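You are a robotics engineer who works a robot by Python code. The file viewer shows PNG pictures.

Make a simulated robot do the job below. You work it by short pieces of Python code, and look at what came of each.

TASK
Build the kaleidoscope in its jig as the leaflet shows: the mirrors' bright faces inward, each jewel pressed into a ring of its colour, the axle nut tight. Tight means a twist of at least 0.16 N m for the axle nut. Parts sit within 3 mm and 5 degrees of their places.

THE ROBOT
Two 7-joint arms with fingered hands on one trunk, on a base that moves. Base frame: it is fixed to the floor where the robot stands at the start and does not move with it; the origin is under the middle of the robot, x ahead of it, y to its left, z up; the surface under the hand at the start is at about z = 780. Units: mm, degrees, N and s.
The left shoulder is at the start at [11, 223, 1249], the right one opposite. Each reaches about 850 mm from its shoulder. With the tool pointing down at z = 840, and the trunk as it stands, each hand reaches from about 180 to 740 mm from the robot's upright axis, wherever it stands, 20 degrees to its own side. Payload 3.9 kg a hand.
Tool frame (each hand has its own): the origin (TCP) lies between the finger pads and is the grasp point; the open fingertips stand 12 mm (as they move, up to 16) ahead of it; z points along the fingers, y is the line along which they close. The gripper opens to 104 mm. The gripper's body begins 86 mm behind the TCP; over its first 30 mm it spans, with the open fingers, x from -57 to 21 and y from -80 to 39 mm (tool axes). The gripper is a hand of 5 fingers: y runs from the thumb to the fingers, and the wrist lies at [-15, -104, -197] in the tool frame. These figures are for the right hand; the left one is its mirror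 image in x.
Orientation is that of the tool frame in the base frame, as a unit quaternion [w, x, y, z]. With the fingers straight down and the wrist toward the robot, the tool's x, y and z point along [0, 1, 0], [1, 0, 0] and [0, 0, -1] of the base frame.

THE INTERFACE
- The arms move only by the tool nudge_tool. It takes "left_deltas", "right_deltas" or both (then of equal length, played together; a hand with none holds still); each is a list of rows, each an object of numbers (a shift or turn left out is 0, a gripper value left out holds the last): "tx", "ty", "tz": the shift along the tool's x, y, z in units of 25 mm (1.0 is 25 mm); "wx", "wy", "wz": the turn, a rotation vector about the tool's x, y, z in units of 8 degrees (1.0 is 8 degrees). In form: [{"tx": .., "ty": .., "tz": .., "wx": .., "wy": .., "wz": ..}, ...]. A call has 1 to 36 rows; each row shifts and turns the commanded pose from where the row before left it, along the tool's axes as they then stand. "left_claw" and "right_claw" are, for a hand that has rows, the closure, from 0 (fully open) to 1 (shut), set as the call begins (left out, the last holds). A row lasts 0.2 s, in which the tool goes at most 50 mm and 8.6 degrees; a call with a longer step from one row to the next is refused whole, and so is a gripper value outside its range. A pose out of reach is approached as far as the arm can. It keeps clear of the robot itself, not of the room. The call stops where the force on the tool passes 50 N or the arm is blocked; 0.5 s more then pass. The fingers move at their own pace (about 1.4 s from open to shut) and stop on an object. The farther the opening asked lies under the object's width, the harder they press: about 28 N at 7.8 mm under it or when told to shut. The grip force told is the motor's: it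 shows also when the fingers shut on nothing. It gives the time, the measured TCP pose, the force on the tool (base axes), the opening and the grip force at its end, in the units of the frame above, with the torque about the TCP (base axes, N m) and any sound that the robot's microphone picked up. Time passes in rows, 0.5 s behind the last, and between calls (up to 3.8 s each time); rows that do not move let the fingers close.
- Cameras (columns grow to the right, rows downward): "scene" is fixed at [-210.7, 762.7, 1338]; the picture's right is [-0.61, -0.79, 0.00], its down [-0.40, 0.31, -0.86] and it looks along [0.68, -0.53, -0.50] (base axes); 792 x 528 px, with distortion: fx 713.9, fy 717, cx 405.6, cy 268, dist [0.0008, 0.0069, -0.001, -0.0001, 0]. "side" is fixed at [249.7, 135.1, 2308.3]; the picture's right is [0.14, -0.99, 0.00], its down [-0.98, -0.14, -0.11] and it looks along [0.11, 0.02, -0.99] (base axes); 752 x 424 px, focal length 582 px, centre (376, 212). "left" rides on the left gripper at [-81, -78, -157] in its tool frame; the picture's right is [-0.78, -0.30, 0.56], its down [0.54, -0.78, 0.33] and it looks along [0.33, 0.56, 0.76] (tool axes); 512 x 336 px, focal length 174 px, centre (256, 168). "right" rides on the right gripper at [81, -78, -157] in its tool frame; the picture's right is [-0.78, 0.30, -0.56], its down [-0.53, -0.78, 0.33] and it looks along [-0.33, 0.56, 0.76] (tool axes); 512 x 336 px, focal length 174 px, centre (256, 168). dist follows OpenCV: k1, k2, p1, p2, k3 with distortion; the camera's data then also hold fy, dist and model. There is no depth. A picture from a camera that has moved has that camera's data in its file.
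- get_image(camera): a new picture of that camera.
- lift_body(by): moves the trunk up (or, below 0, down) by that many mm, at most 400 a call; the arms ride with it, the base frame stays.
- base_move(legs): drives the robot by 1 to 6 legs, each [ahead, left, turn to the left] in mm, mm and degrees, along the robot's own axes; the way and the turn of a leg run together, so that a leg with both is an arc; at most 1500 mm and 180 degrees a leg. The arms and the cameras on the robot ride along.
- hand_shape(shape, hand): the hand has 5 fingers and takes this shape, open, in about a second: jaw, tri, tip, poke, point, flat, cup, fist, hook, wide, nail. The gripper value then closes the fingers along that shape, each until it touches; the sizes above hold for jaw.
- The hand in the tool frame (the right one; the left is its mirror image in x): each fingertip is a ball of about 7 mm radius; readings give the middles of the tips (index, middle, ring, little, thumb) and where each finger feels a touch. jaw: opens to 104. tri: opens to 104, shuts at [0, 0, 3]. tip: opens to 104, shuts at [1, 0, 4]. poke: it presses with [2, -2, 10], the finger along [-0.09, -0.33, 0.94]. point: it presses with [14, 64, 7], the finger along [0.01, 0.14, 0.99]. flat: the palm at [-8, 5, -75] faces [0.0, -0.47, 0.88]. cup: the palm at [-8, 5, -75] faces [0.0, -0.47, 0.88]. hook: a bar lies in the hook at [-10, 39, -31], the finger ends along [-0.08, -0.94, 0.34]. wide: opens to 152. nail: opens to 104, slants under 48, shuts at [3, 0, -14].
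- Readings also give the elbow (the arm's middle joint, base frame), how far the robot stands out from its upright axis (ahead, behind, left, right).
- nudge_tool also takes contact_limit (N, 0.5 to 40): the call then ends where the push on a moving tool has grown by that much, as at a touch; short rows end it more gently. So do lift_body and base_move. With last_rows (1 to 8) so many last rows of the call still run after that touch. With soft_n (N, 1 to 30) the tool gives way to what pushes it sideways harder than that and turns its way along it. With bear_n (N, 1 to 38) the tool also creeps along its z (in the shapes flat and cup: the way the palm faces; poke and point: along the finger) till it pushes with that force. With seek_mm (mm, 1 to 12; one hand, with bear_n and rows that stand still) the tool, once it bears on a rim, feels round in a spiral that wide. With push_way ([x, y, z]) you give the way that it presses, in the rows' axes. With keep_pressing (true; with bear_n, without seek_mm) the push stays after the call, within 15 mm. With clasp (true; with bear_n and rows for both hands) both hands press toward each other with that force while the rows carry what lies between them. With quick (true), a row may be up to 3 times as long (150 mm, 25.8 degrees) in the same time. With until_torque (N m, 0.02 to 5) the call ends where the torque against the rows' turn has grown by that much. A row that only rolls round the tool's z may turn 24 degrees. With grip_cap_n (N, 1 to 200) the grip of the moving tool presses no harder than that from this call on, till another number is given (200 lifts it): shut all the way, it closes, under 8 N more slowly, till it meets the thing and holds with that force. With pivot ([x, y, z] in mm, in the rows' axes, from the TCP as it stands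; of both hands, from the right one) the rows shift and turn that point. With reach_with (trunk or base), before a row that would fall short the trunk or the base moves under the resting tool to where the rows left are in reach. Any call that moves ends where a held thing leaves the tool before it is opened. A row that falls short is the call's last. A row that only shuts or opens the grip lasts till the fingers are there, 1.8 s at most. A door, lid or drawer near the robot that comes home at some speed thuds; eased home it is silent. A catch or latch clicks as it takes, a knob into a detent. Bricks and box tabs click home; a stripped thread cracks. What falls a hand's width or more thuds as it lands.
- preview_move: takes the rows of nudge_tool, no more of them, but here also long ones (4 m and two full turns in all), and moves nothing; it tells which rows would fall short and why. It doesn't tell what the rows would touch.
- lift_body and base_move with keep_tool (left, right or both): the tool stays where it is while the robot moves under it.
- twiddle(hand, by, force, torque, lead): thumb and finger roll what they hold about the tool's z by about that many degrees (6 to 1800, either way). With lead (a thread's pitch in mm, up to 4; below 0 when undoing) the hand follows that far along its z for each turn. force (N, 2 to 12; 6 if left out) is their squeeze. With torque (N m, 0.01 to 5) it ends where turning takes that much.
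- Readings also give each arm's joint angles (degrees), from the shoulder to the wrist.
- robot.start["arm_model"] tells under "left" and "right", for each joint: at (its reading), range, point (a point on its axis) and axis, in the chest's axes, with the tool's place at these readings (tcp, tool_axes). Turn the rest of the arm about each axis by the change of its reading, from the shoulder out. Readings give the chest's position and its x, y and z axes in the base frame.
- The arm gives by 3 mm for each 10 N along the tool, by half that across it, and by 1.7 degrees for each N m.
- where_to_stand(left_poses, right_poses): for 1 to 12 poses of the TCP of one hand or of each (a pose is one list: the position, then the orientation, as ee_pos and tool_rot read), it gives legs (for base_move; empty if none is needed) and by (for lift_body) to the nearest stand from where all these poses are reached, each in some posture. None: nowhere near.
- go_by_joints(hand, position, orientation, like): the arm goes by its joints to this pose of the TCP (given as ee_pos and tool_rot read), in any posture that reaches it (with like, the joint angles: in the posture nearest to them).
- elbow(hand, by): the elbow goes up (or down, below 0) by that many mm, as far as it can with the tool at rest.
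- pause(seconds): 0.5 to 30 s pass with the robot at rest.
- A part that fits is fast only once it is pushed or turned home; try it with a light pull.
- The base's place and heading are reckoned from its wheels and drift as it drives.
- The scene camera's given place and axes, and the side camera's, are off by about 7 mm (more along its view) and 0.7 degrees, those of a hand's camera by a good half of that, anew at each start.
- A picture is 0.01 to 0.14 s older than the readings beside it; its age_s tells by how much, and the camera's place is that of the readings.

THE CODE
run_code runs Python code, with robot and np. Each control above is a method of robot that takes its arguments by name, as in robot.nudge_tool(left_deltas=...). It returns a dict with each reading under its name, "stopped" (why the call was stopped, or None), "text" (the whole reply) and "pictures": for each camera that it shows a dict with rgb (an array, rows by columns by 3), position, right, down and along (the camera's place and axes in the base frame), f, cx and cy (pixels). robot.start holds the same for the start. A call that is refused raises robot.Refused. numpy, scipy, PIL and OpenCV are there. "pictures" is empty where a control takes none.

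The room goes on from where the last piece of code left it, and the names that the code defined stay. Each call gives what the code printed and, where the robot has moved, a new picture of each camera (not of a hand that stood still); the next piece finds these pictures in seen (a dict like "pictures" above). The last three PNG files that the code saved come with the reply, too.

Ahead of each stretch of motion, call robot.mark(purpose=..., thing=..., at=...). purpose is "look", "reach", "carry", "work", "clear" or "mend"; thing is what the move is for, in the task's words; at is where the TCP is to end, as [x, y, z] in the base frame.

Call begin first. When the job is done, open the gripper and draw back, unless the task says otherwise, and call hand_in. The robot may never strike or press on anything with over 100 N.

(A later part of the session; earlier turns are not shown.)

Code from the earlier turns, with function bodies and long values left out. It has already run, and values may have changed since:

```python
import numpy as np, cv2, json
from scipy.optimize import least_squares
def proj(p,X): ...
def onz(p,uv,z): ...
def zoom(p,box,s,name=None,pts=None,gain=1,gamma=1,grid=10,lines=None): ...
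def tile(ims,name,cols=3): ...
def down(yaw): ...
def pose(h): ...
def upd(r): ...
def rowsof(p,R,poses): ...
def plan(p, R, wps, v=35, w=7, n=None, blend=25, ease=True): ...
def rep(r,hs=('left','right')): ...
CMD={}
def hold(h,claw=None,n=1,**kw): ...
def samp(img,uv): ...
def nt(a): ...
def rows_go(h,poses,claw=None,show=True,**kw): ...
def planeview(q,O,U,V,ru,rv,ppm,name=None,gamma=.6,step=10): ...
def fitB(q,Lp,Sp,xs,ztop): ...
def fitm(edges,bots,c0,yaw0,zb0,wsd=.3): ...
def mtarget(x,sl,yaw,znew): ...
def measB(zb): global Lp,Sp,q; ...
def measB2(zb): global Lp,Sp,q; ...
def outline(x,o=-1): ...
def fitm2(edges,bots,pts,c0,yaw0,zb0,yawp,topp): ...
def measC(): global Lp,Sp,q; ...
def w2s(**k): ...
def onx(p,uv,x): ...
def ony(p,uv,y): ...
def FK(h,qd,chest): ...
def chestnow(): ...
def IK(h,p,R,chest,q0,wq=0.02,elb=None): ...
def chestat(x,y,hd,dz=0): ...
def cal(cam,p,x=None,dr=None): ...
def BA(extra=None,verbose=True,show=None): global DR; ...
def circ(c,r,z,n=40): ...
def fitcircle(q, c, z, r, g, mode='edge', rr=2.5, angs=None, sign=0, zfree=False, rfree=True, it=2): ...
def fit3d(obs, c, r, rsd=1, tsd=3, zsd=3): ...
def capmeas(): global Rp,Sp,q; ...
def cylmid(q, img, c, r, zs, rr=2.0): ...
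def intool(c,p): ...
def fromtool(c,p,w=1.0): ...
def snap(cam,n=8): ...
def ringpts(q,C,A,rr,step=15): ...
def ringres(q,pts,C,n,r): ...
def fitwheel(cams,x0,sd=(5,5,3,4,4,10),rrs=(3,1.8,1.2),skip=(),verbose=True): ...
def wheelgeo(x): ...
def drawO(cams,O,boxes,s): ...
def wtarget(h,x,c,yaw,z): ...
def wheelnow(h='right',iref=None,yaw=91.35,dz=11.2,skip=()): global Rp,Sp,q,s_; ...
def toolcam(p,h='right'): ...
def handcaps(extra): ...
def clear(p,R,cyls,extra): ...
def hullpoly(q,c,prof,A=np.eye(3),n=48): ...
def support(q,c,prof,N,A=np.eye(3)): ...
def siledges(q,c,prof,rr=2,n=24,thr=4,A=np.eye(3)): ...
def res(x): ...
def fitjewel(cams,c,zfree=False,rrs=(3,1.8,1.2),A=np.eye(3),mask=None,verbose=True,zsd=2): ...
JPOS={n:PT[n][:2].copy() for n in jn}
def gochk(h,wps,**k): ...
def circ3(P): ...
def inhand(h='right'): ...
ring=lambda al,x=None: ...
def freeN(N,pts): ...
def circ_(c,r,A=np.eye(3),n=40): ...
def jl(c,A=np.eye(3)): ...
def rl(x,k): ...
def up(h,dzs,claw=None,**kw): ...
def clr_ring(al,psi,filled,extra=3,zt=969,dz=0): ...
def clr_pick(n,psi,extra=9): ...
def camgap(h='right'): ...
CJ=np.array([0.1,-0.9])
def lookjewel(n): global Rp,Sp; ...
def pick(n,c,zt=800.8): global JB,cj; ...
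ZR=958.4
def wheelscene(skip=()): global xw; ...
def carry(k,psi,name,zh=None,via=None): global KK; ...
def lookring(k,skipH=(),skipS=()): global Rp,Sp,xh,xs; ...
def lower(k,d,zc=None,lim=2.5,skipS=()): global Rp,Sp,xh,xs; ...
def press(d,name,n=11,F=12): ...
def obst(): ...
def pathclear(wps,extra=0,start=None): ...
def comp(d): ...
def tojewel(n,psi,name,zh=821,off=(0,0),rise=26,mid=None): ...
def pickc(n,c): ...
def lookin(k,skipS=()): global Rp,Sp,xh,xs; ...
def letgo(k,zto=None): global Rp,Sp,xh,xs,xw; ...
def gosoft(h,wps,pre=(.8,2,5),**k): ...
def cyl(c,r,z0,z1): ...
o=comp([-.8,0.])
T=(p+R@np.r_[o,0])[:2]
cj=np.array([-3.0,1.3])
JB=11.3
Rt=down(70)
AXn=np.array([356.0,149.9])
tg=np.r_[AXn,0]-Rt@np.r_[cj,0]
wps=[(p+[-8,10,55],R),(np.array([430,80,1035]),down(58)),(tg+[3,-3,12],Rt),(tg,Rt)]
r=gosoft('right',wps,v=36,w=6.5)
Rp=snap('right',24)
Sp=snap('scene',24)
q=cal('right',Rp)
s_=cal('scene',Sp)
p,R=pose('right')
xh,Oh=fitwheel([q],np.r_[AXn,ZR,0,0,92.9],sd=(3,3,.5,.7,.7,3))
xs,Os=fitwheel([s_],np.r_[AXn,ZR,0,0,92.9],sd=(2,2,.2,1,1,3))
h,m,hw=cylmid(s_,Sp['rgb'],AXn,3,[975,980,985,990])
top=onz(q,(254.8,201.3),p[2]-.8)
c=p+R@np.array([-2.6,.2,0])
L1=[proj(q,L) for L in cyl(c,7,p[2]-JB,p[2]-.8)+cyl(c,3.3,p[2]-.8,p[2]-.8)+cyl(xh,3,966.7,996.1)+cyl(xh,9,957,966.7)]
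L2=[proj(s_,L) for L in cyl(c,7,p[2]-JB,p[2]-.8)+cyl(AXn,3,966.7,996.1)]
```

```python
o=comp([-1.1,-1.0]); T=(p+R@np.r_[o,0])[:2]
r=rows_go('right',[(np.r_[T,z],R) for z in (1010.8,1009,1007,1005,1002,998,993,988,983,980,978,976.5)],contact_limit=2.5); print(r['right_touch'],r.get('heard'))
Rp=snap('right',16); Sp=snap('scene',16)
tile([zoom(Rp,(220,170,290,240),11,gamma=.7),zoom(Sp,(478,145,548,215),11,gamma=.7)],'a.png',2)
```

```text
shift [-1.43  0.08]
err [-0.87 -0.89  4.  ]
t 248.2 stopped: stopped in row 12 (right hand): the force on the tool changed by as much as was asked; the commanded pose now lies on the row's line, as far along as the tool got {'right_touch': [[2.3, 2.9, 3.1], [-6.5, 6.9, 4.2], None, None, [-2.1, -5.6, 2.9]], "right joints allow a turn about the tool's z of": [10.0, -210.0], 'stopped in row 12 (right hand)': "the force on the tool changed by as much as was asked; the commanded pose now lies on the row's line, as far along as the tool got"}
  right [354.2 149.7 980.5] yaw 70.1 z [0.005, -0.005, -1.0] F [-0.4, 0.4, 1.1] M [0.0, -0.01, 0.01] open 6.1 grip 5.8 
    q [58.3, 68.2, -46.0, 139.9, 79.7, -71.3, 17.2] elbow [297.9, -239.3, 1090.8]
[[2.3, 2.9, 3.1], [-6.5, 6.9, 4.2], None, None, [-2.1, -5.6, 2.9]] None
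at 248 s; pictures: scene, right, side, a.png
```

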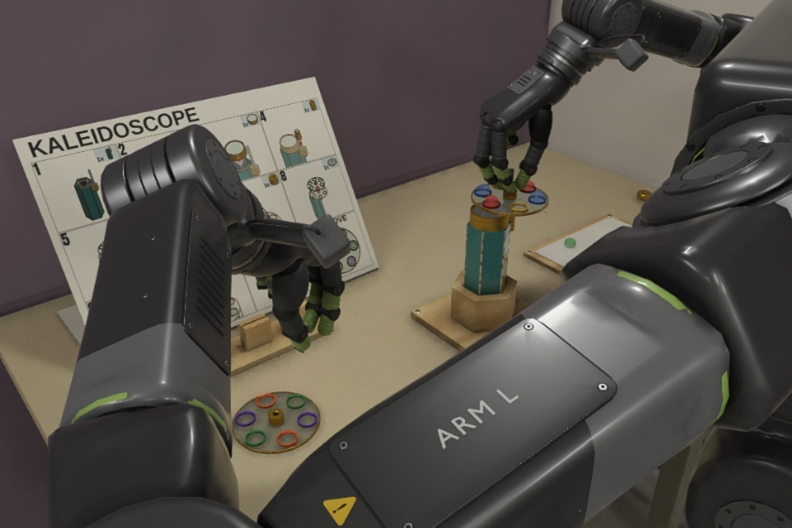

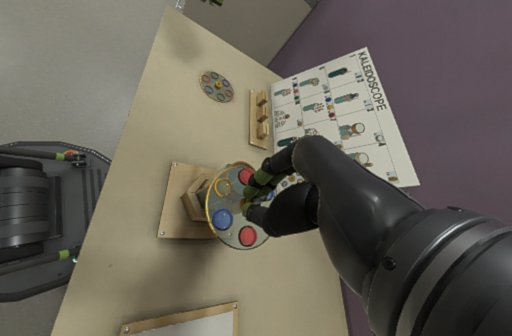

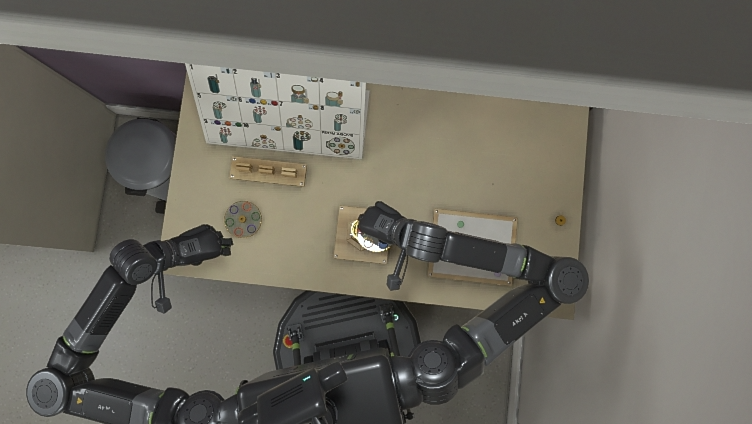

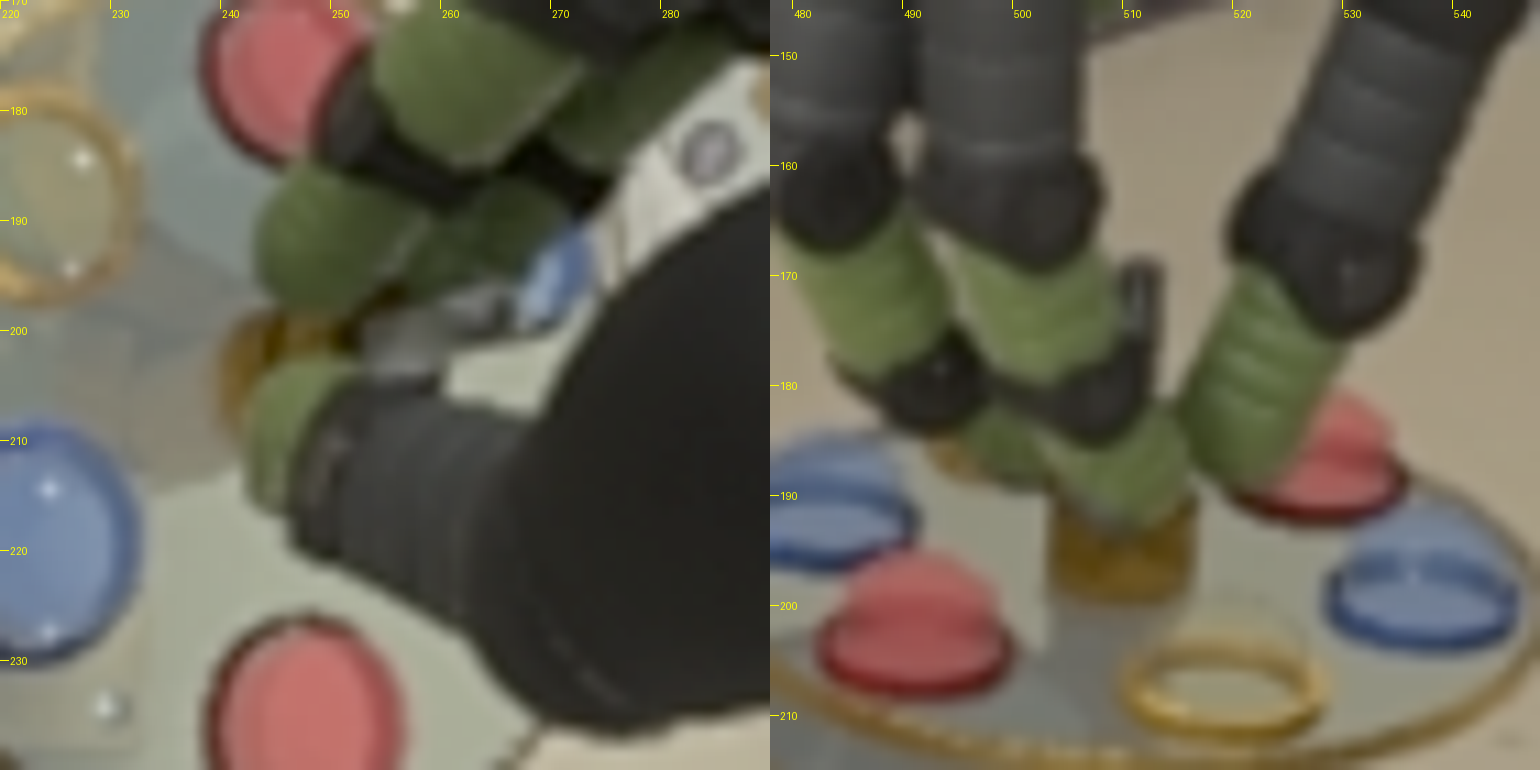

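```python
Lp=snap('left',16); ql=cal('left',Lp); s_=cal('scene',Sp); Dp=snap('side',12); d_=cal('side',Dp)
best=None
for y0 in (0,15,30,45):
    x,O=fitwheel([s_],np.r_[353.4,505.3,786.3,0,0,y0],sd=(5,5,.3,.3,.3,10),verbose=True)
tile([zoom(Sp,(225,380,330,465),8,gamma=.7,pts=np.concatenate([o[2] for o in O])),zoom(Lp,(0,0,512,336),1.8,gamma=.7,grid=50)],'a.png')
def clr2(al,psi,filled): return clr_ring(al,psi,filled,dz=23)
ps_=list(range(60,151,10)); print(ps_)
for al,f in [(271,[]),(211,[]),(151,[]),(91,[]),(31,[]),(331,[]),(211,[271]),(211,[151]),(151,[211]),(151,[91]),(91,[151]),(91,[31]),(31,[91]),(31,[331]),(331,[31]),(331,[271]),(271,[331]),(271,[211]),(271,[211,331]),(211,[151,271]),(151,[91,211]),(91,[31,151]),(31,[91,331]),(331,[31,271])]:
    print(al,f,[round(float(clr2(al,p_,f)),1) for p_ in ps_])
for n in ['G1','G2','O1','O2','P1','P2']: print(n,[round(float(clr_pick(n,p_,5.5)),1) for p_ in ps_])
```

```text
wheel [351.13 506.43 786.21   0.11   0.09  -9.29] n 137 med 0.34 sd [0.35 0.17 0.33 0.16 0.16 0.15]
wheel [352.54 506.29 786.31  -0.09   0.06  16.42] n 19 med 0.35 sd [0.5  0.35 0.3  0.33 0.3  0.63]
wheel [352.68 506.31 786.32  -0.13  -0.02  22.3 ] n 30 med 0.65 sd [0.39 0.37 0.3  0.3  0.28 0.54]
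wheel [351.11 506.44 786.21   0.11   0.1   50.7 ] n 137 med 0.34 sd [0.34 0.17 0.33 0.15 0.16 0.15]
[60, 70, 80, 90, 100, 110, 120, 130, 140, 150]
271 [] [0.2, 0.3, 1.6, -1.1, -3.1, -4.9, -3.3, -1.4, 1.6, 5.0]
211 [] [-3.3, -1.4, 1.6, 5.0, 7.9, 10.6, 13.5, 16.5, 16.8, 13.8]
151 [] [13.5, 16.5, 16.8, 13.8, 10.7, 7.8, 4.9, 2.6, 1.0, 0.4]
91 [] [4.9, 2.6, 1.0, 0.4, 0.8, 2.3, 4.5, 7.3, 10.2, 13.2]
31 [] [4.5, 7.3, 10.2, 13.2, 16.2, 17.2, 14.3, 11.4, 8.5, 5.6]
331 [] [14.3, 11.4, 8.5, 5.6, 3.1, 1.1, 0.2, 0.3, 1.6, -1.1]
211 [271] [-3.3, -1.4, 1.6, 5.0, 7.9, 8.0, 5.2, 2.8, 1.3, 0.6]
211 [151] [-3.3, -1.4, 1.6, -0.8, -2.3, -3.2, -3.0, -1.2, 1.9, 5.2]
151 [211] [5.2, 2.8, 1.3, 0.6, 1.1, 2.5, 4.8, 2.6, 1.0, 0.4]
151 [91] [-3.0, -1.2, 1.9, 5.2, 8.1, 7.8, 4.9, 2.6, 1.0, 0.4]
91 [151] [4.8, 2.6, 1.0, 0.4, 0.8, 2.3, 4.5, 7.3, 8.7, 5.9]
91 [31] [4.9, 2.6, 1.0, 0.4, 0.8, 2.3, 4.5, 2.8, 1.3, 0.6]
31 [91] [4.5, 7.3, 8.7, 5.9, 3.3, 1.4, 0.4, 0.6, 1.9, -0.8]
31 [331] [4.5, 2.8, 1.3, 0.6, 1.1, 2.5, 4.8, 7.5, 8.5, 5.6]
331 [31] [0.4, 0.6, 1.9, -0.8, -2.3, -3.2, -3.0, -1.2, 1.6, -1.1]
331 [271] [4.8, 7.5, 8.5, 5.6, 3.1, 1.1, 0.2, 0.3, 1.6, -1.1]
271 [331] [-3.0, -1.2, 1.6, -1.1, -3.1, -4.9, -3.3, -1.4, 1.6, 5.0]
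271 [211] [0.2, 0.3, 1.6, -1.1, -3.1, -4.9, -3.3, -1.4, 1.6, -0.8]
271 [211, 331] [-3.0, -1.2, 1.6, -1.1, -3.1, -4.9, -3.3, -1.4, 1.6, -0.8]
211 [151, 271] [-3.3, -1.4, 1.6, -0.8, -2.3, -3.2, -3.0, -1.2, 1.3, 0.6]
151 [91, 211] [-3.0, -1.2, 1.3, 0.6, 1.1, 2.5, 4.8, 2.6, 1.0, 0.4]
91 [31, 151] [4.8, 2.6, 1.0, 0.4, 0.8, 2.3, 4.5, 2.8, 1.3, 0.6]
31 [91, 331] [4.5, 2.8, 1.3, 0.6, 1.1, 1.4, 0.4, 0.6, 1.9, -0.8]
331 [31, 271] [0.4, 0.6, 1.9, -0.8, -2.3, -3.2, -3.0, -1.2, 1.6, -1.1]
G1 [33.8, 37.1, 33.7, 29.6, 25.7, 22.4, 20.0, 18.7, 18.7, 17.5]
G2 [8.3, 11.7, 15.0, 12.8, 10.4, 7.8, 4.5, 1.0, -2.2, -4.7]
O1 [26.2, 23.8, 22.5, 22.4, 23.5, 25.6, 27.7, 24.4, 22.0, 20.6]
O2 [14.5, 11.1, 8.6, 7.3, 7.3, 6.8, 3.0, 0.8, 0.8, 2.9]
P1 [0.1, 3.3, 6.5, 9.9, 13.2, 16.0, 12.7, 9.4, 5.9, 2.3]
P2 [28.6, 25.3, 23.6, 23.6, 25.3, 28.4, 32.3, 36.8, 36.6, 36.6]
at 248 s; pictures: a.png
```

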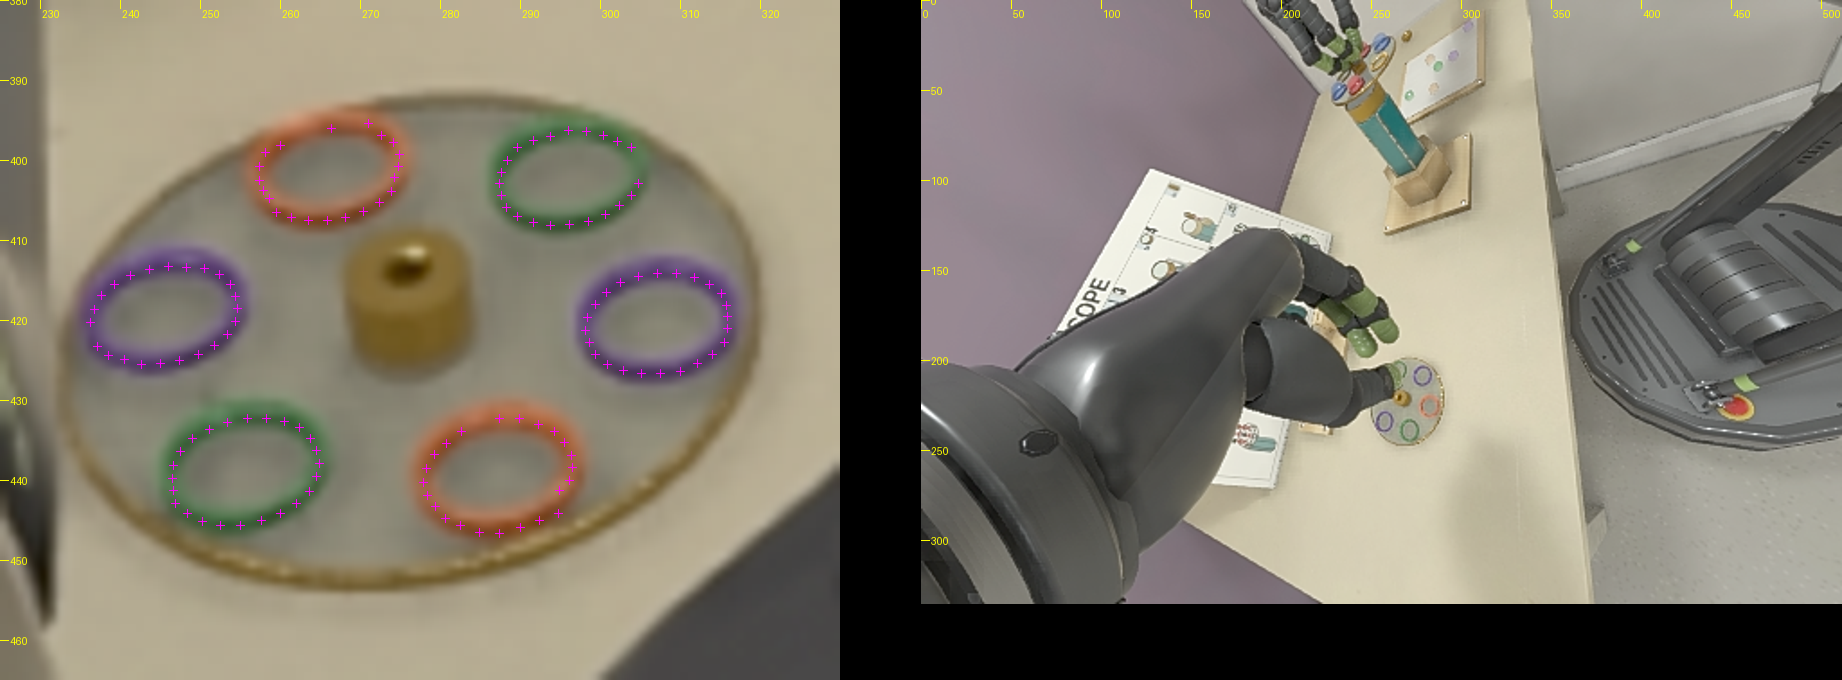

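```python
x2=np.r_[351.8,506.0,786.3,0,0,110.7]
pR,RR_=pose('right'); pL,RL=pose('left')
Rg=down(135); tgR=np.r_[JPOS['G1'],0]-Rg@np.r_[CJ,0]; tgR[2]=817
wR=[(pR+[0,0,36],RR_),(np.array([375,55,1015]),down(88)),(tgR+[0,6,45],Rg),(tgR,Rg)]
RgL=down(-39.3); tgL=np.r_[x2[:2],0]+RgL@[0,-2,0]; tgL[2]=816
wL=[(tgL+[-12,0,45],RgL),(tgL,RgL)]
psR=[(pR,RR_)]+plan(pR,RR_,wR,v=34,w=6.5,blend=18); psL=plan(pL,RL,wL,n=len(psR))
a=dict(right_deltas=rowsof(pR,RR_,psR),left_deltas=rowsof(pL,RL,psL))
pv=robot.preview_move(**a); print(len(psR),pv['text'][:300])
p1,R1=tgL-[0,0,20],RgL; Rp2=down(-78.6); tg2=np.r_[AXn,1014]
print(robot.preview_move(left_deltas=rowsof(pL,RL,[(tgL,RgL),(p1,R1),(p1+[0,0,60],R1),(np.array([354,300,1020]),down(-65)),(tg2,Rp2),(tg2-[0,0,24],Rp2)]))['text'][:400])
```

```text
16 every row is in reach
left fingertips at the last pose, as now bent (base frame): [[356.0, 493.0, 811.0], [366.0, 507.0, 811.0], [363.0, 532.0, 870.0], [368.0, 542.0, 877.0], [342.0, 516.0, 812.0]]
right fingertips at the last pose, as now bent (base frame): [[405.0, -64.0, 812.0], [414.0, -49.0, 81
every row is in reach
left fingertips at the last pose, as now bent (base frame): [[352.0, 137.0, 985.0], [369.0, 141.0, 985.0], [381.0, 163.0, 1044.0], [392.0, 167.0, 1051.0], [356.0, 164.0, 986.0]]
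at 248 s; pictures: scene, side
```

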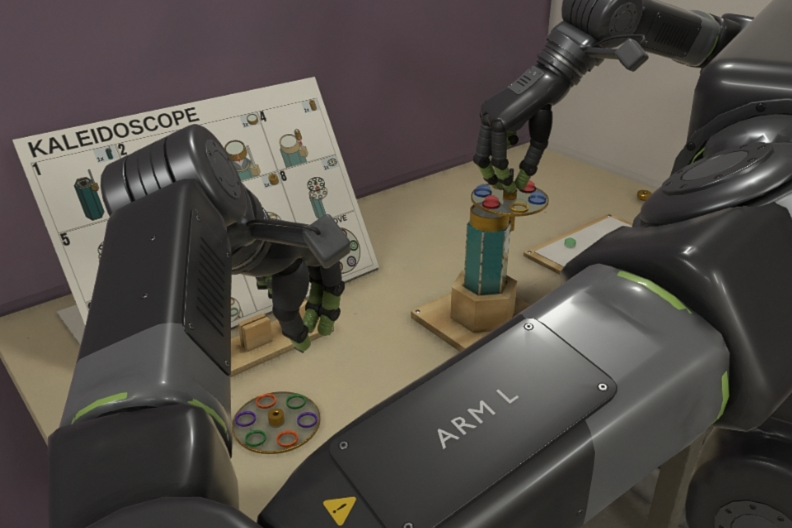

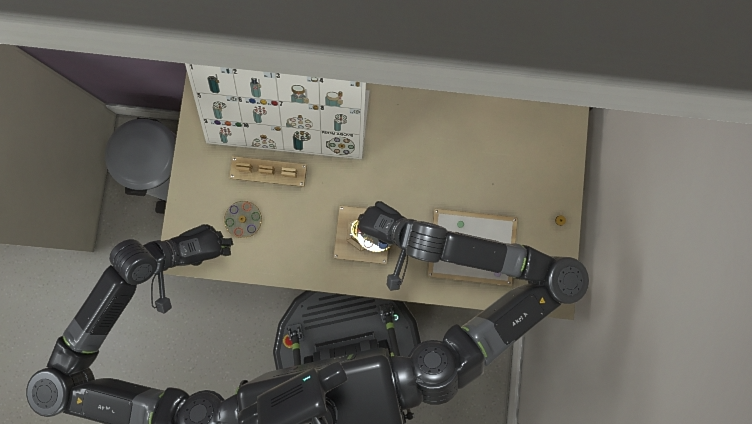

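```python
tgR[2]=835; wR=[(pR+[0,0,36],RR_),(np.array([375,55,1015]),down(88)),(tgR+[0,6,35],Rg),(tgR,Rg)]
psR=[(pR,RR_)]*2+plan(pR,RR_,wR,v=34,w=6.5,blend=18); psL=plan(pL,RL,wL,n=len(psR))
robot.mark(purpose='reach',thing='wheel 2',at=[tgL[0],tgL[1],796])
r=upd(robot.nudge_tool(right_deltas=rowsof(pR,RR_,psR),left_deltas=rowsof(pL,RL,psL),right_claw=.82,left_claw=.78)); CMD['right']=psR[-1]; CMD['left']=psL[-1]
rep(r); print(pose('left')[0]-tgL,pose('right')[0]-tgR)
Lp=snap('left',16); Sp=snap('scene',16); ql=cal('left',Lp); s_=cal('scene',Sp); p,R=pose('left')
xl,O=fitwheel([ql],x2,sd=(5,5,.3,.3,.3,5)); print('hub in tool',R.T@(xl[:3]-p))
tile([zoom(Lp,(205,150,325,270),6.5,gamma=.7,pts=np.concatenate([o[2] for o in O])),zoom(Sp,(465,150,560,230),9.5,gamma=.8)],'a.png')
```

```text
t 252.8 stopped: None {"left joints allow a turn about the tool's z of": [170.0, -160.0], "right joints allow a turn about the tool's z of": [80.0, -100.0]}
  left [352.6 508.  815.3] yaw -39.3 z [0.001, 0.003, -1.0] F [0.5, 0.1, 0.3] M [0.0, 0.02, 0.0] open 23.0 grip 0.1 
    q [53.2, 52.6, -64.5, 105.4, 74.7, -52.7, -14.7] elbow [4.4, 712.3, 1024.9]
  right [415.7 -62.2 833.5] yaw 134.7 z [-0.003, 0.001, -1.0] F [-0.2, -0.2, 0.3] M [-0.01, -0.03, -0.02] open 18.0 grip 0.0 
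    q [38.0, 78.2, -48.7, 95.9, 115.5, -86.4, -104.9] elbow [248.3, -279.1, 1097.2]
[ 2.35  0.73 -0.7 ] [-0.54  1.84 -1.5 ]
wheel [353.51 505.55 784.53  -0.17  -0.35 110.77] n 117 med 0.64 sd [0.25 0.08 0.4  0.3  0.39 0.17]
hub in tool [-1.4   2.29 30.76]
at 253 s; pictures: scene, right, left, side, a.png
```

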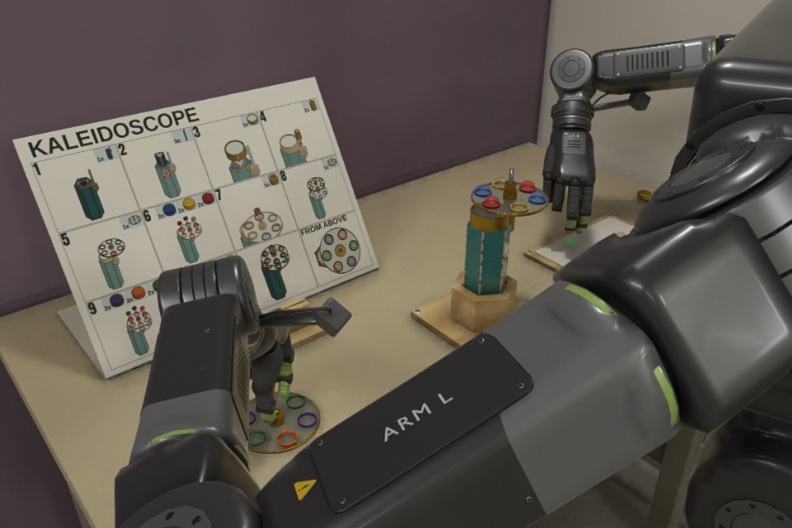

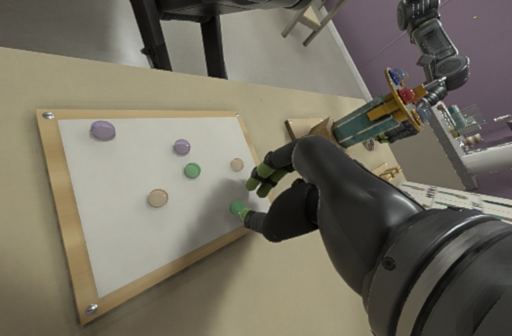

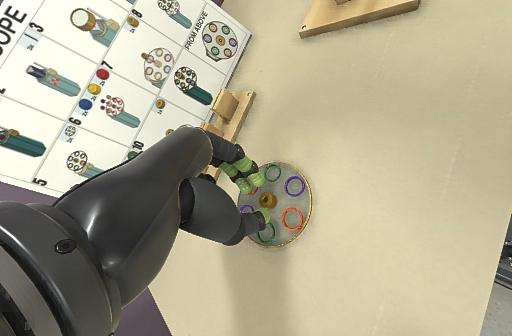

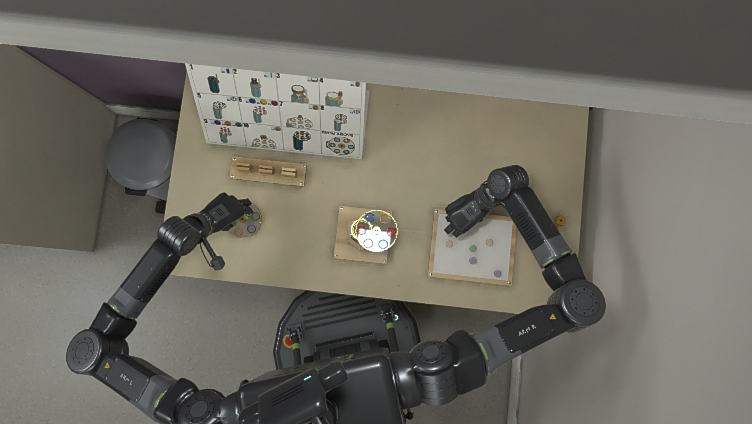

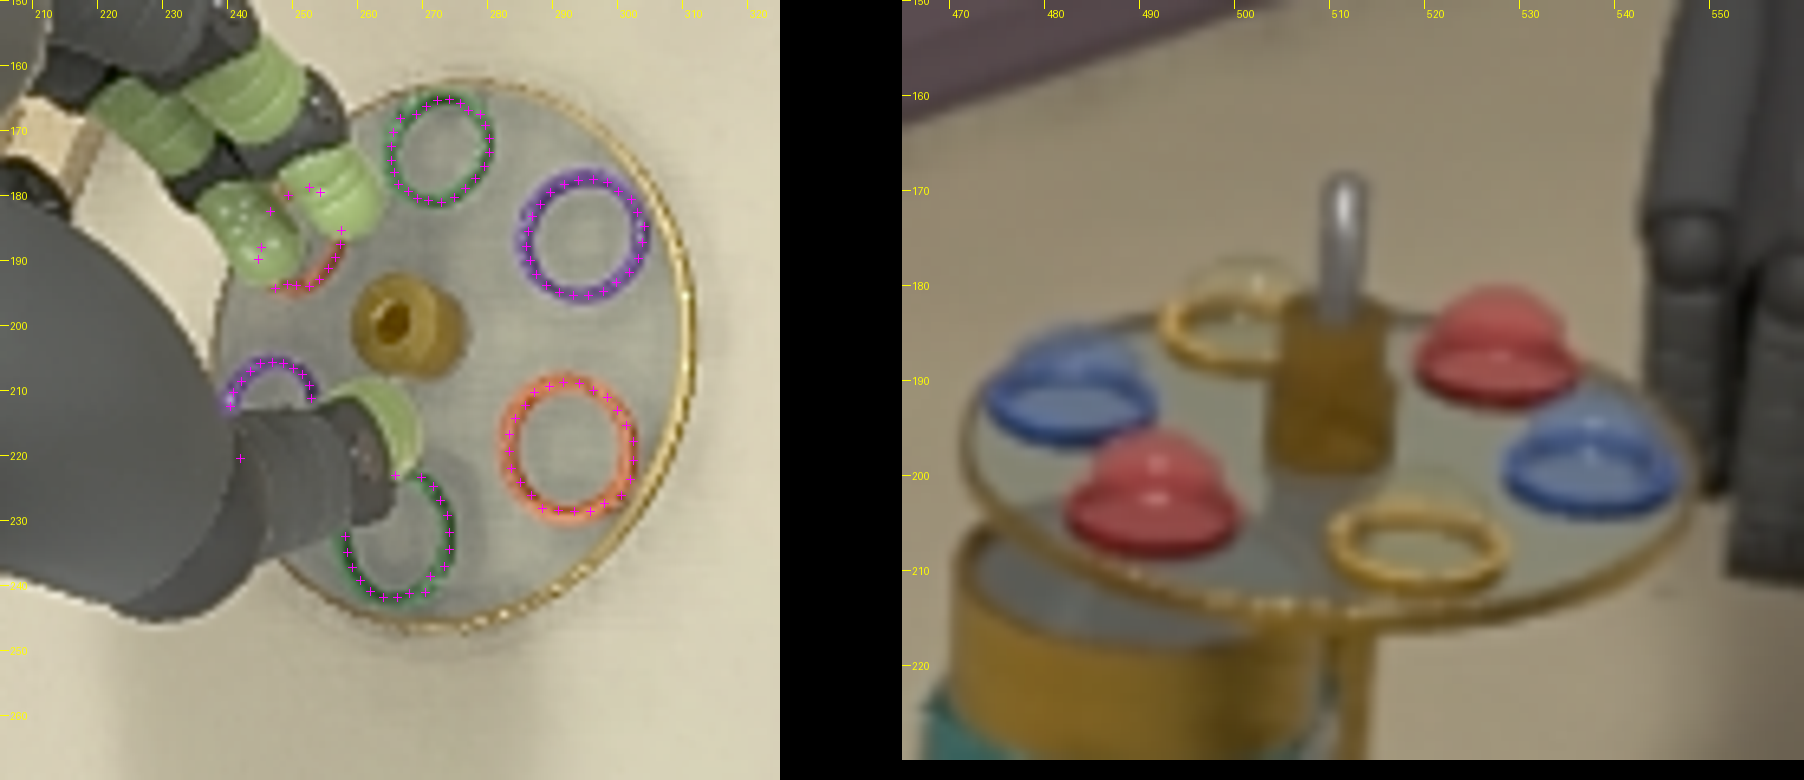

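```python
p,R=pose('left'); T=(p+R@np.r_[-.8,.1,0])[:2]
r=rows_go('left',[(np.r_[T,z],R) for z in (810,805,801,798,796,794.5,793)],contact_limit=3)
r=hold('left',1.0,n=3,grip_cap_n=7.5); print(r['left_touch']); inhand('left')
Lp=snap('left',16); Sp=snap('scene',16); ql=cal('left',Lp); s_=cal('scene',Sp); p,R=pose('left')
xl,O=fitwheel([ql],x2,sd=(5,5,2,3,3,5)); print('hub in tool',R.T@(xl[:3]-p))
tile([zoom(Lp,(205,150,325,270),6.5,gamma=.7,pts=np.concatenate([o[2] for o in O])),zoom(Sp,(225,370,330,465),8,gamma=.8)],'a.png')
```

```text
err [0.03 0.28 2.9 ]
t 255.0 stopped: stopped in row 7 (left hand): the force on the tool changed by as much as was asked; the commanded pose now lies on the row's line, as far along as the tool got {'left_touch': [None, [12.9, 23.3, 9.8], None, None, None], "left joints allow a turn about the tool's z of": [170.0, -110.0], 'stopped in row 7 (left hand)': "the force on the tool changed by as much as was asked; the commanded pose now lies on the row's line, as far along as the tool got"}
  left [352.2 507.6 795.9] yaw -39.3 z [0.002, 0.001, -1.0] F [-1.2, -0.1, 0.9] M [-0.03, -0.01, -0.02] open 21.9 grip 0.0 
    q [52.5, 52.3, -66.7, 104.0, 73.9, -49.9, -15.4] elbow [3.0, 710.4, 1021.1]
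t 256.7 stopped: None {'left_mean force': [0.23, 0.23, 0.29], 'left_touch': [[-5.3, 8.2, 3.3], [5.9, 6.9, 3.9], None, None, [-1.3, -6.9, 2.9]], 'right_mean force': [0.06, 0.21, -0.24], "left joints allow a turn about the tool's z of": [170.0, -110.0]}
  left [352.2 507.7 795.5] yaw -39.3 z [0.002, 0.001, -1.0] F [-0.8, -0.1, 0.8] M [-0.01, 0.0, 0.04] open 7.7 grip 7.9 
    q [52.5, 52.3, -66.7, 103.9, 73.9, -49.8, -15.4] elbow [3.0, 710.4, 1021.1]
  tips [[-9.6, 11.5, 3.7], [9.0, 11.5, 4.2], [25.2, -6.4, -63.3], [36.3, -7.4, -68.8], [-0.7, -13.0, 3.0]]
[[-5.3, 8.2, 3.3], [5.9, 6.9, 3.9], None, None, [-1.3, -6.9, 2.9]]
tips circle [-0.3   1.01] 14.01754503041516
wheel [352.15 506.46 784.31  -0.02   0.15 113.76] n 96 med 0.71 sd [0.29 0.09 0.4  0.47 0.38 0.18]
hub in tool [-1.01  0.74 11.19]
at 257 s; pictures: scene, left, side, a.png
```

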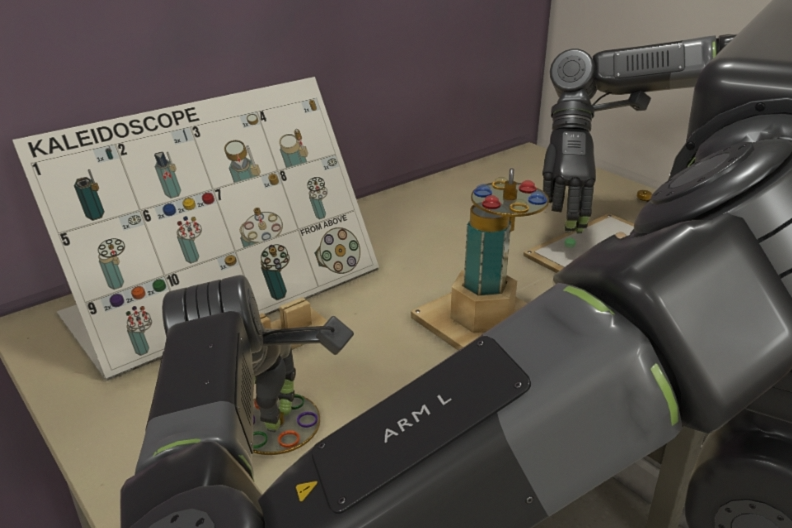

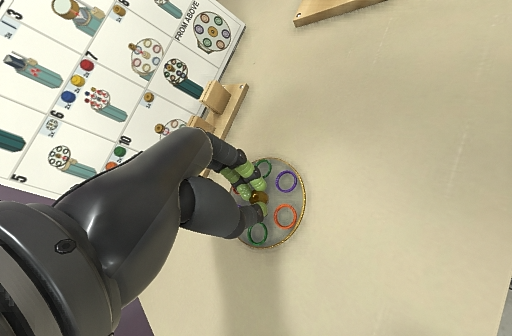

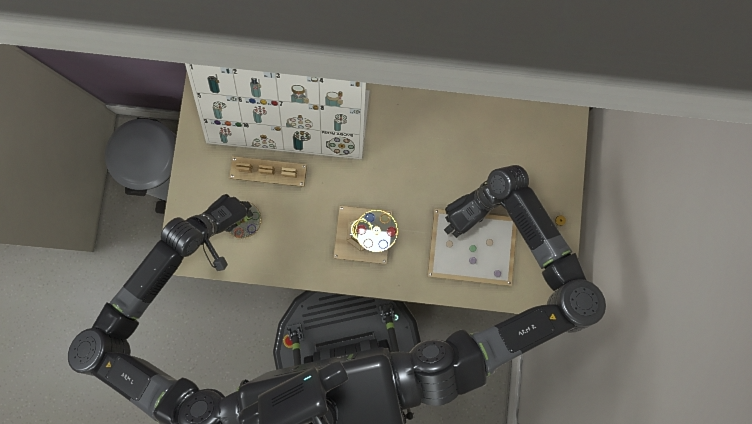

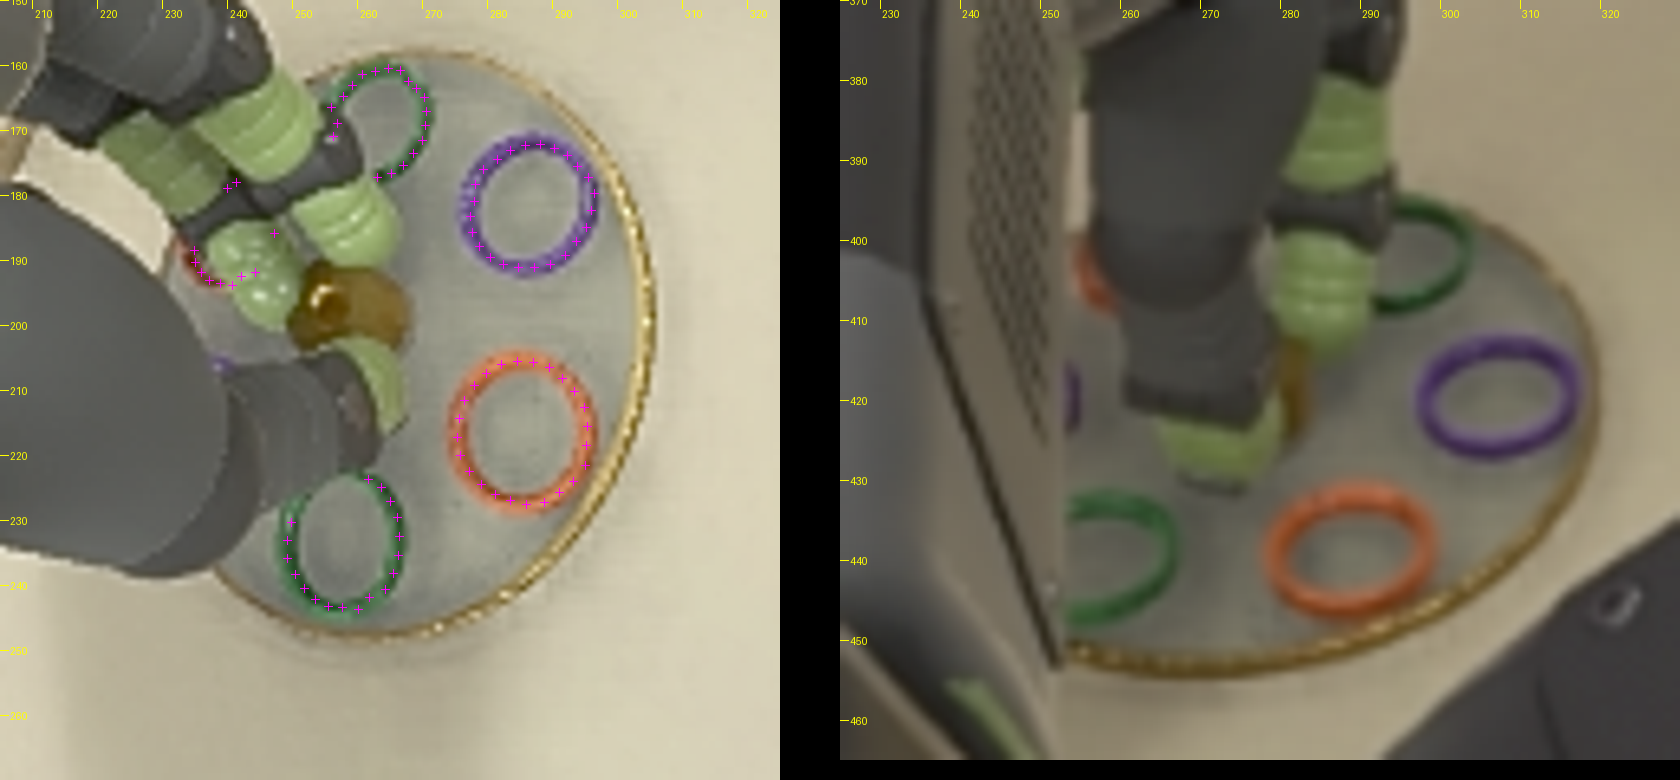

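```python
cj2=np.array([-.6,.9]); Rt=down(-81.7); AXn=np.array([356.4,150.2]); tg=np.r_[AXn,0]-Rt@np.r_[cj2,0]; tg[2]=1016.5
robot.mark(purpose='carry',thing='wheel 2',at=[tg[0],tg[1],992])
wps=[(p+[0,-4,60],R),(np.array([354,300,1028]),down(-72)),(tg+[0,4,11],Rt),(tg,Rt)]
r=gosoft('left',wps,v=32,w=6); print(r['left_touch'],r['left_fingertips']); inhand('left')
Lp=snap('left',24); Sp=snap('scene',24); Rp=snap('right',16)
tile([zoom(Lp,(205,145,325,265),6.5,gamma=.7),zoom(Sp,(455,130,565,230),8,gamma=.8)],'a.png'); zoom(Rp,(370,40,480,140),8,'b.png',gamma=.7)
```

```text
err [1.74 0.72 0.7 ]
t 261.1 stopped: None {'left_touch': [[-4.2, 7.4, 3.7], [5.6, 6.7, 3.9], None, None, [-0.3, -7.1, 2.6]], "left joints allow a turn about the tool's z of": [80.0, -130.0]}
  left [ 358.6  151.9 1017.2] yaw -81.3 z [0.002, 0.0, -1.0] F [-0.6, -0.4, -1.8] M [-0.01, -0.01, -0.02] open 8.6 grip 7.5 
    q [83.0, 1.2, -68.8, 94.7, 88.1, -74.9, -11.1] elbow [241.0, 522.1, 1106.2]
[[-4.2, 7.4, 3.7], [5.6, 6.7, 3.9], None, None, [-0.3, -7.1, 2.6]] [[-9.6, 11.5, 3.7], [9.0, 11.5, 4.2], [25.3, -4.2, -65.9], [37.7, -5.2, -70.8], [0.0, -12.0, 1.6]]
tips circle [-0.3   1.59] 13.59160914194678
at 261 s; pictures: scene, left, side, a.png, b.png
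```

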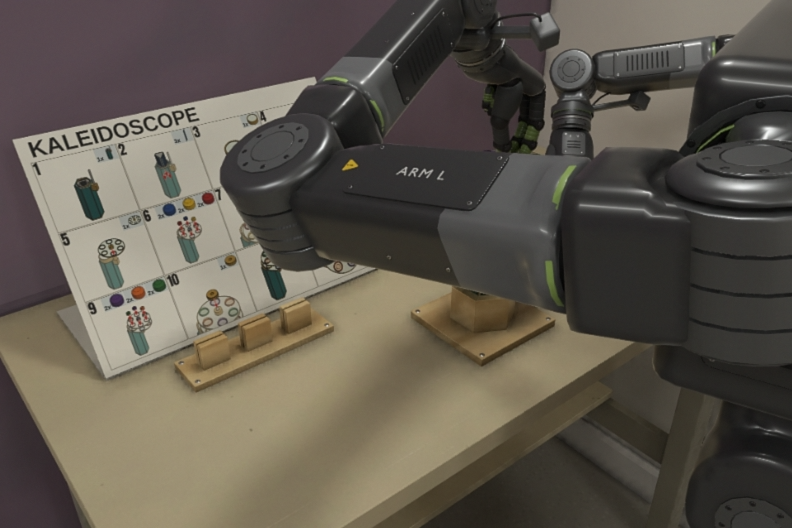

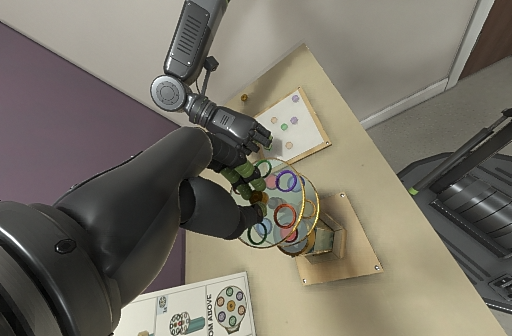

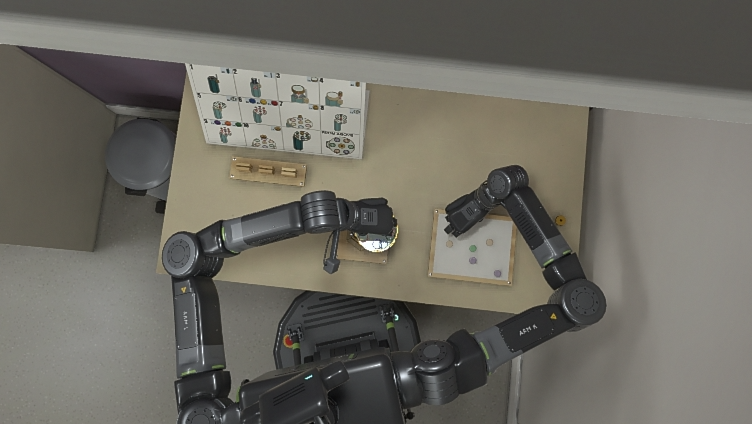

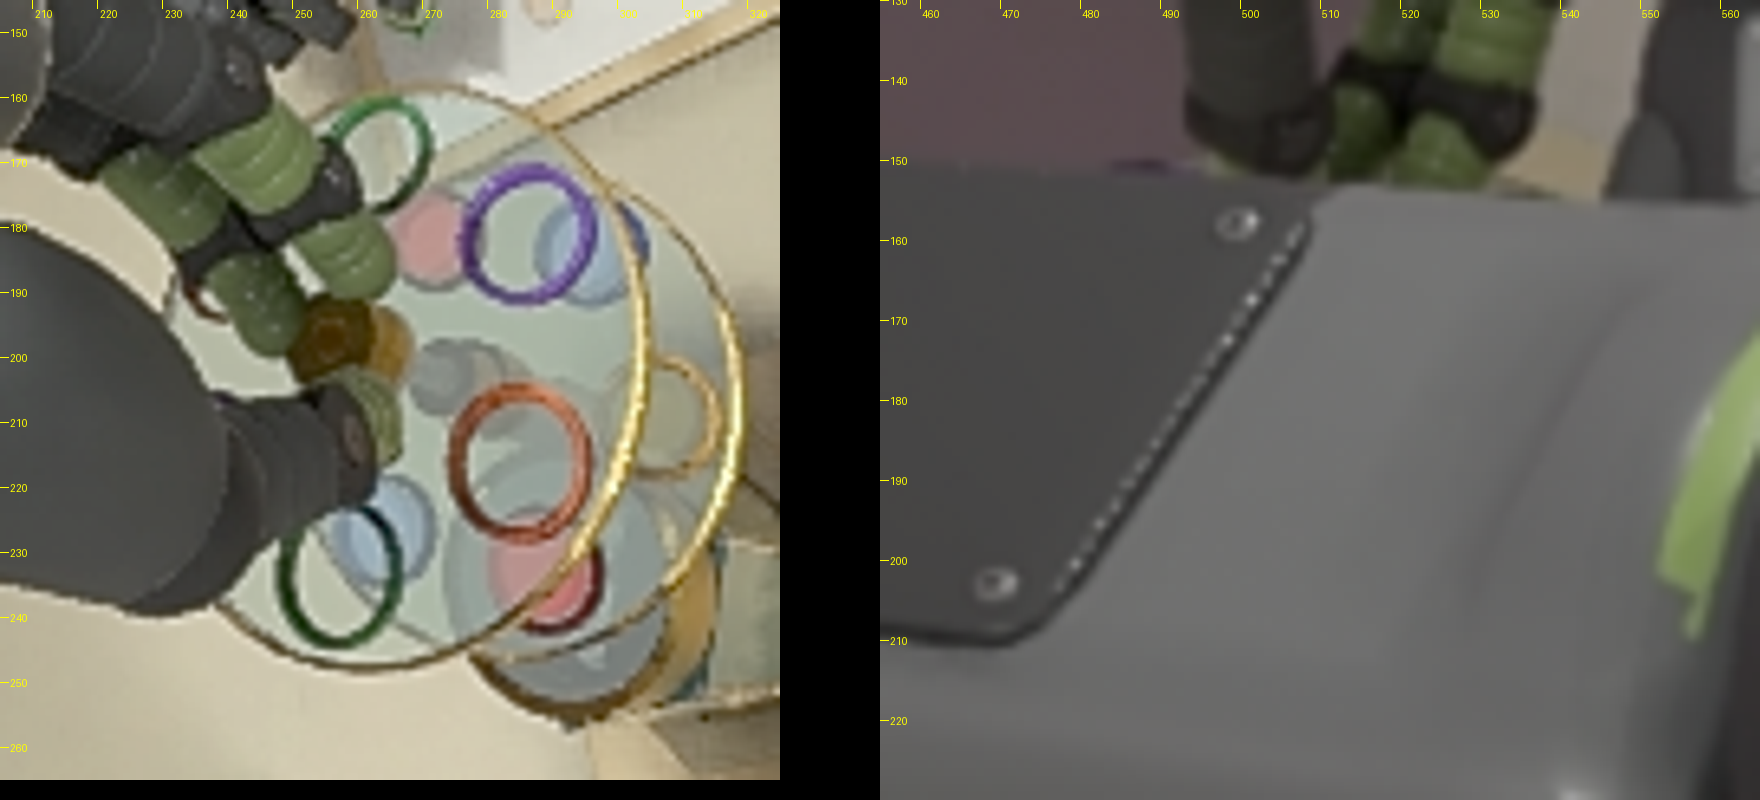

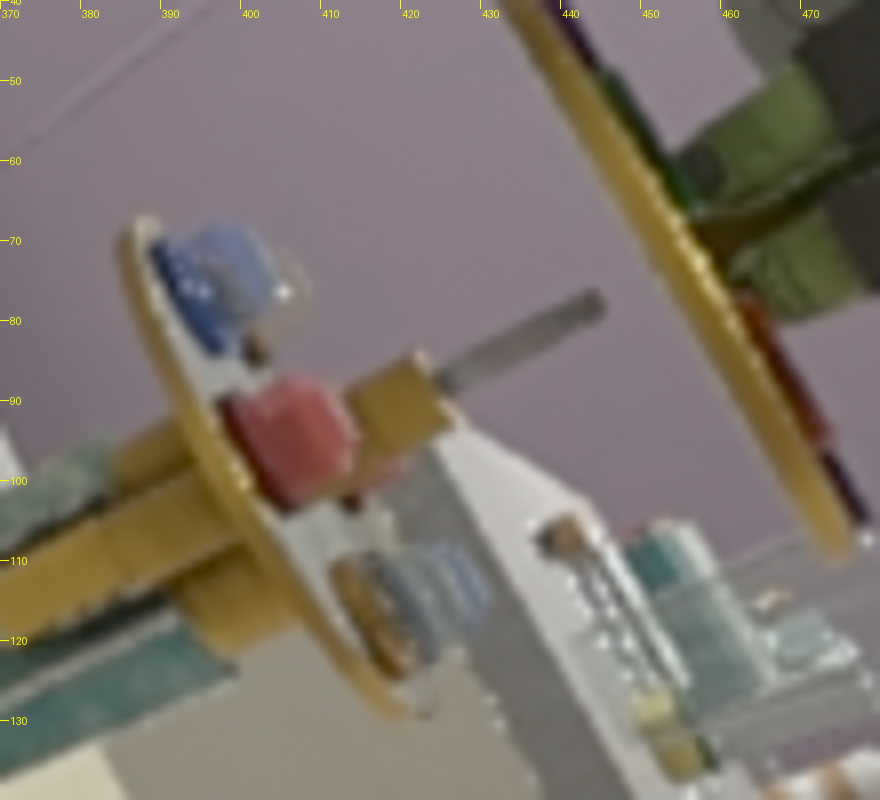

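```python
ql=cal('left',Lp); qr=cal('right',Rp); p,R=pose('left')
xl,O=fitwheel([ql],np.r_[p+R@[-.6,.9,11],0,0,71.8],sd=(3,3,1,3,3,3)); print('hub in tool',R.T@(xl[:3]-p))
def rimfit(q,c,zfix=True,rad=50,ang=None,rr=2.0):
    c=np.array(c,float)
    for rr_ in (rr,1.2):
        a=np.radians(np.arange(0,360,4)) if ang is None else np.radians(ang); pts=[]
        for t in a:
            s=np.arange(-rr_,rr_+.01,.1); X=c+np.outer(rad+s,[np.cos(t),np.sin(t),0]); uv=proj(q,X)
            v=np.stack([samp(q['rgb'][...,ch].astype(float),uv) for ch in range(3)],1); y=v[:,0]+v[:,1]-2*v[:,2]
            i=np.argmax(y)
            if 0<i<len(s)-1 and y[i]-min(y[0],y[-1])>12: pts.append(X[i])
        pts=np.array(pts); f=lambda v:np.linalg.norm(pts[:,:2]-v[:2],axis=1)-v[2]
        s_=least_squares(f,np.r_[c[:2],rad],loss='cauchy',f_scale=.3); c[:2]=s_.x[:2]; rad=s_.x[2]
    return c,rad,pts
L=[proj(ql,l) for l in cyl(AXn,7,966.7,977.7)+cyl(AXn,3,977.7,996.1)+[circ_(np.r_[AXn,956],49.3)]+[circ_(np.r_[c_[:2],z],r_) for c_ in wheelgeo(np.r_[AXn,ZR,0,0,93.3])[1] for z,r_ in((958.4,10.3),)]]
A,_=wheelgeo(xl); L2=[proj(qr,l) for l in cyl(AXn,7,966.7,977.7)+cyl(AXn,3,977.7,996.1)+[circ_(np.r_[AXn,956],50),circ_(xl[:3]+A@[0,0,-3.6],50,A),circ_(xl[:3]+A@[0,0,8.3],9,A)]]
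tile([zoom(Lp,(235,155,325,260),9,gamma=.7,lines=L),zoom(Rp,(380,15,490,135),8,gamma=.7,lines=L2)],'a.png')
```

```text
wheel [ 358.09  150.57 1006.23   -0.07   -1.65   72.27] n 94 med 0.53 sd [0.2  0.15 0.34 0.49 0.38 0.17]
hub in tool [-0.72  1.24 10.97]
at 261 s; pictures: a.png
```

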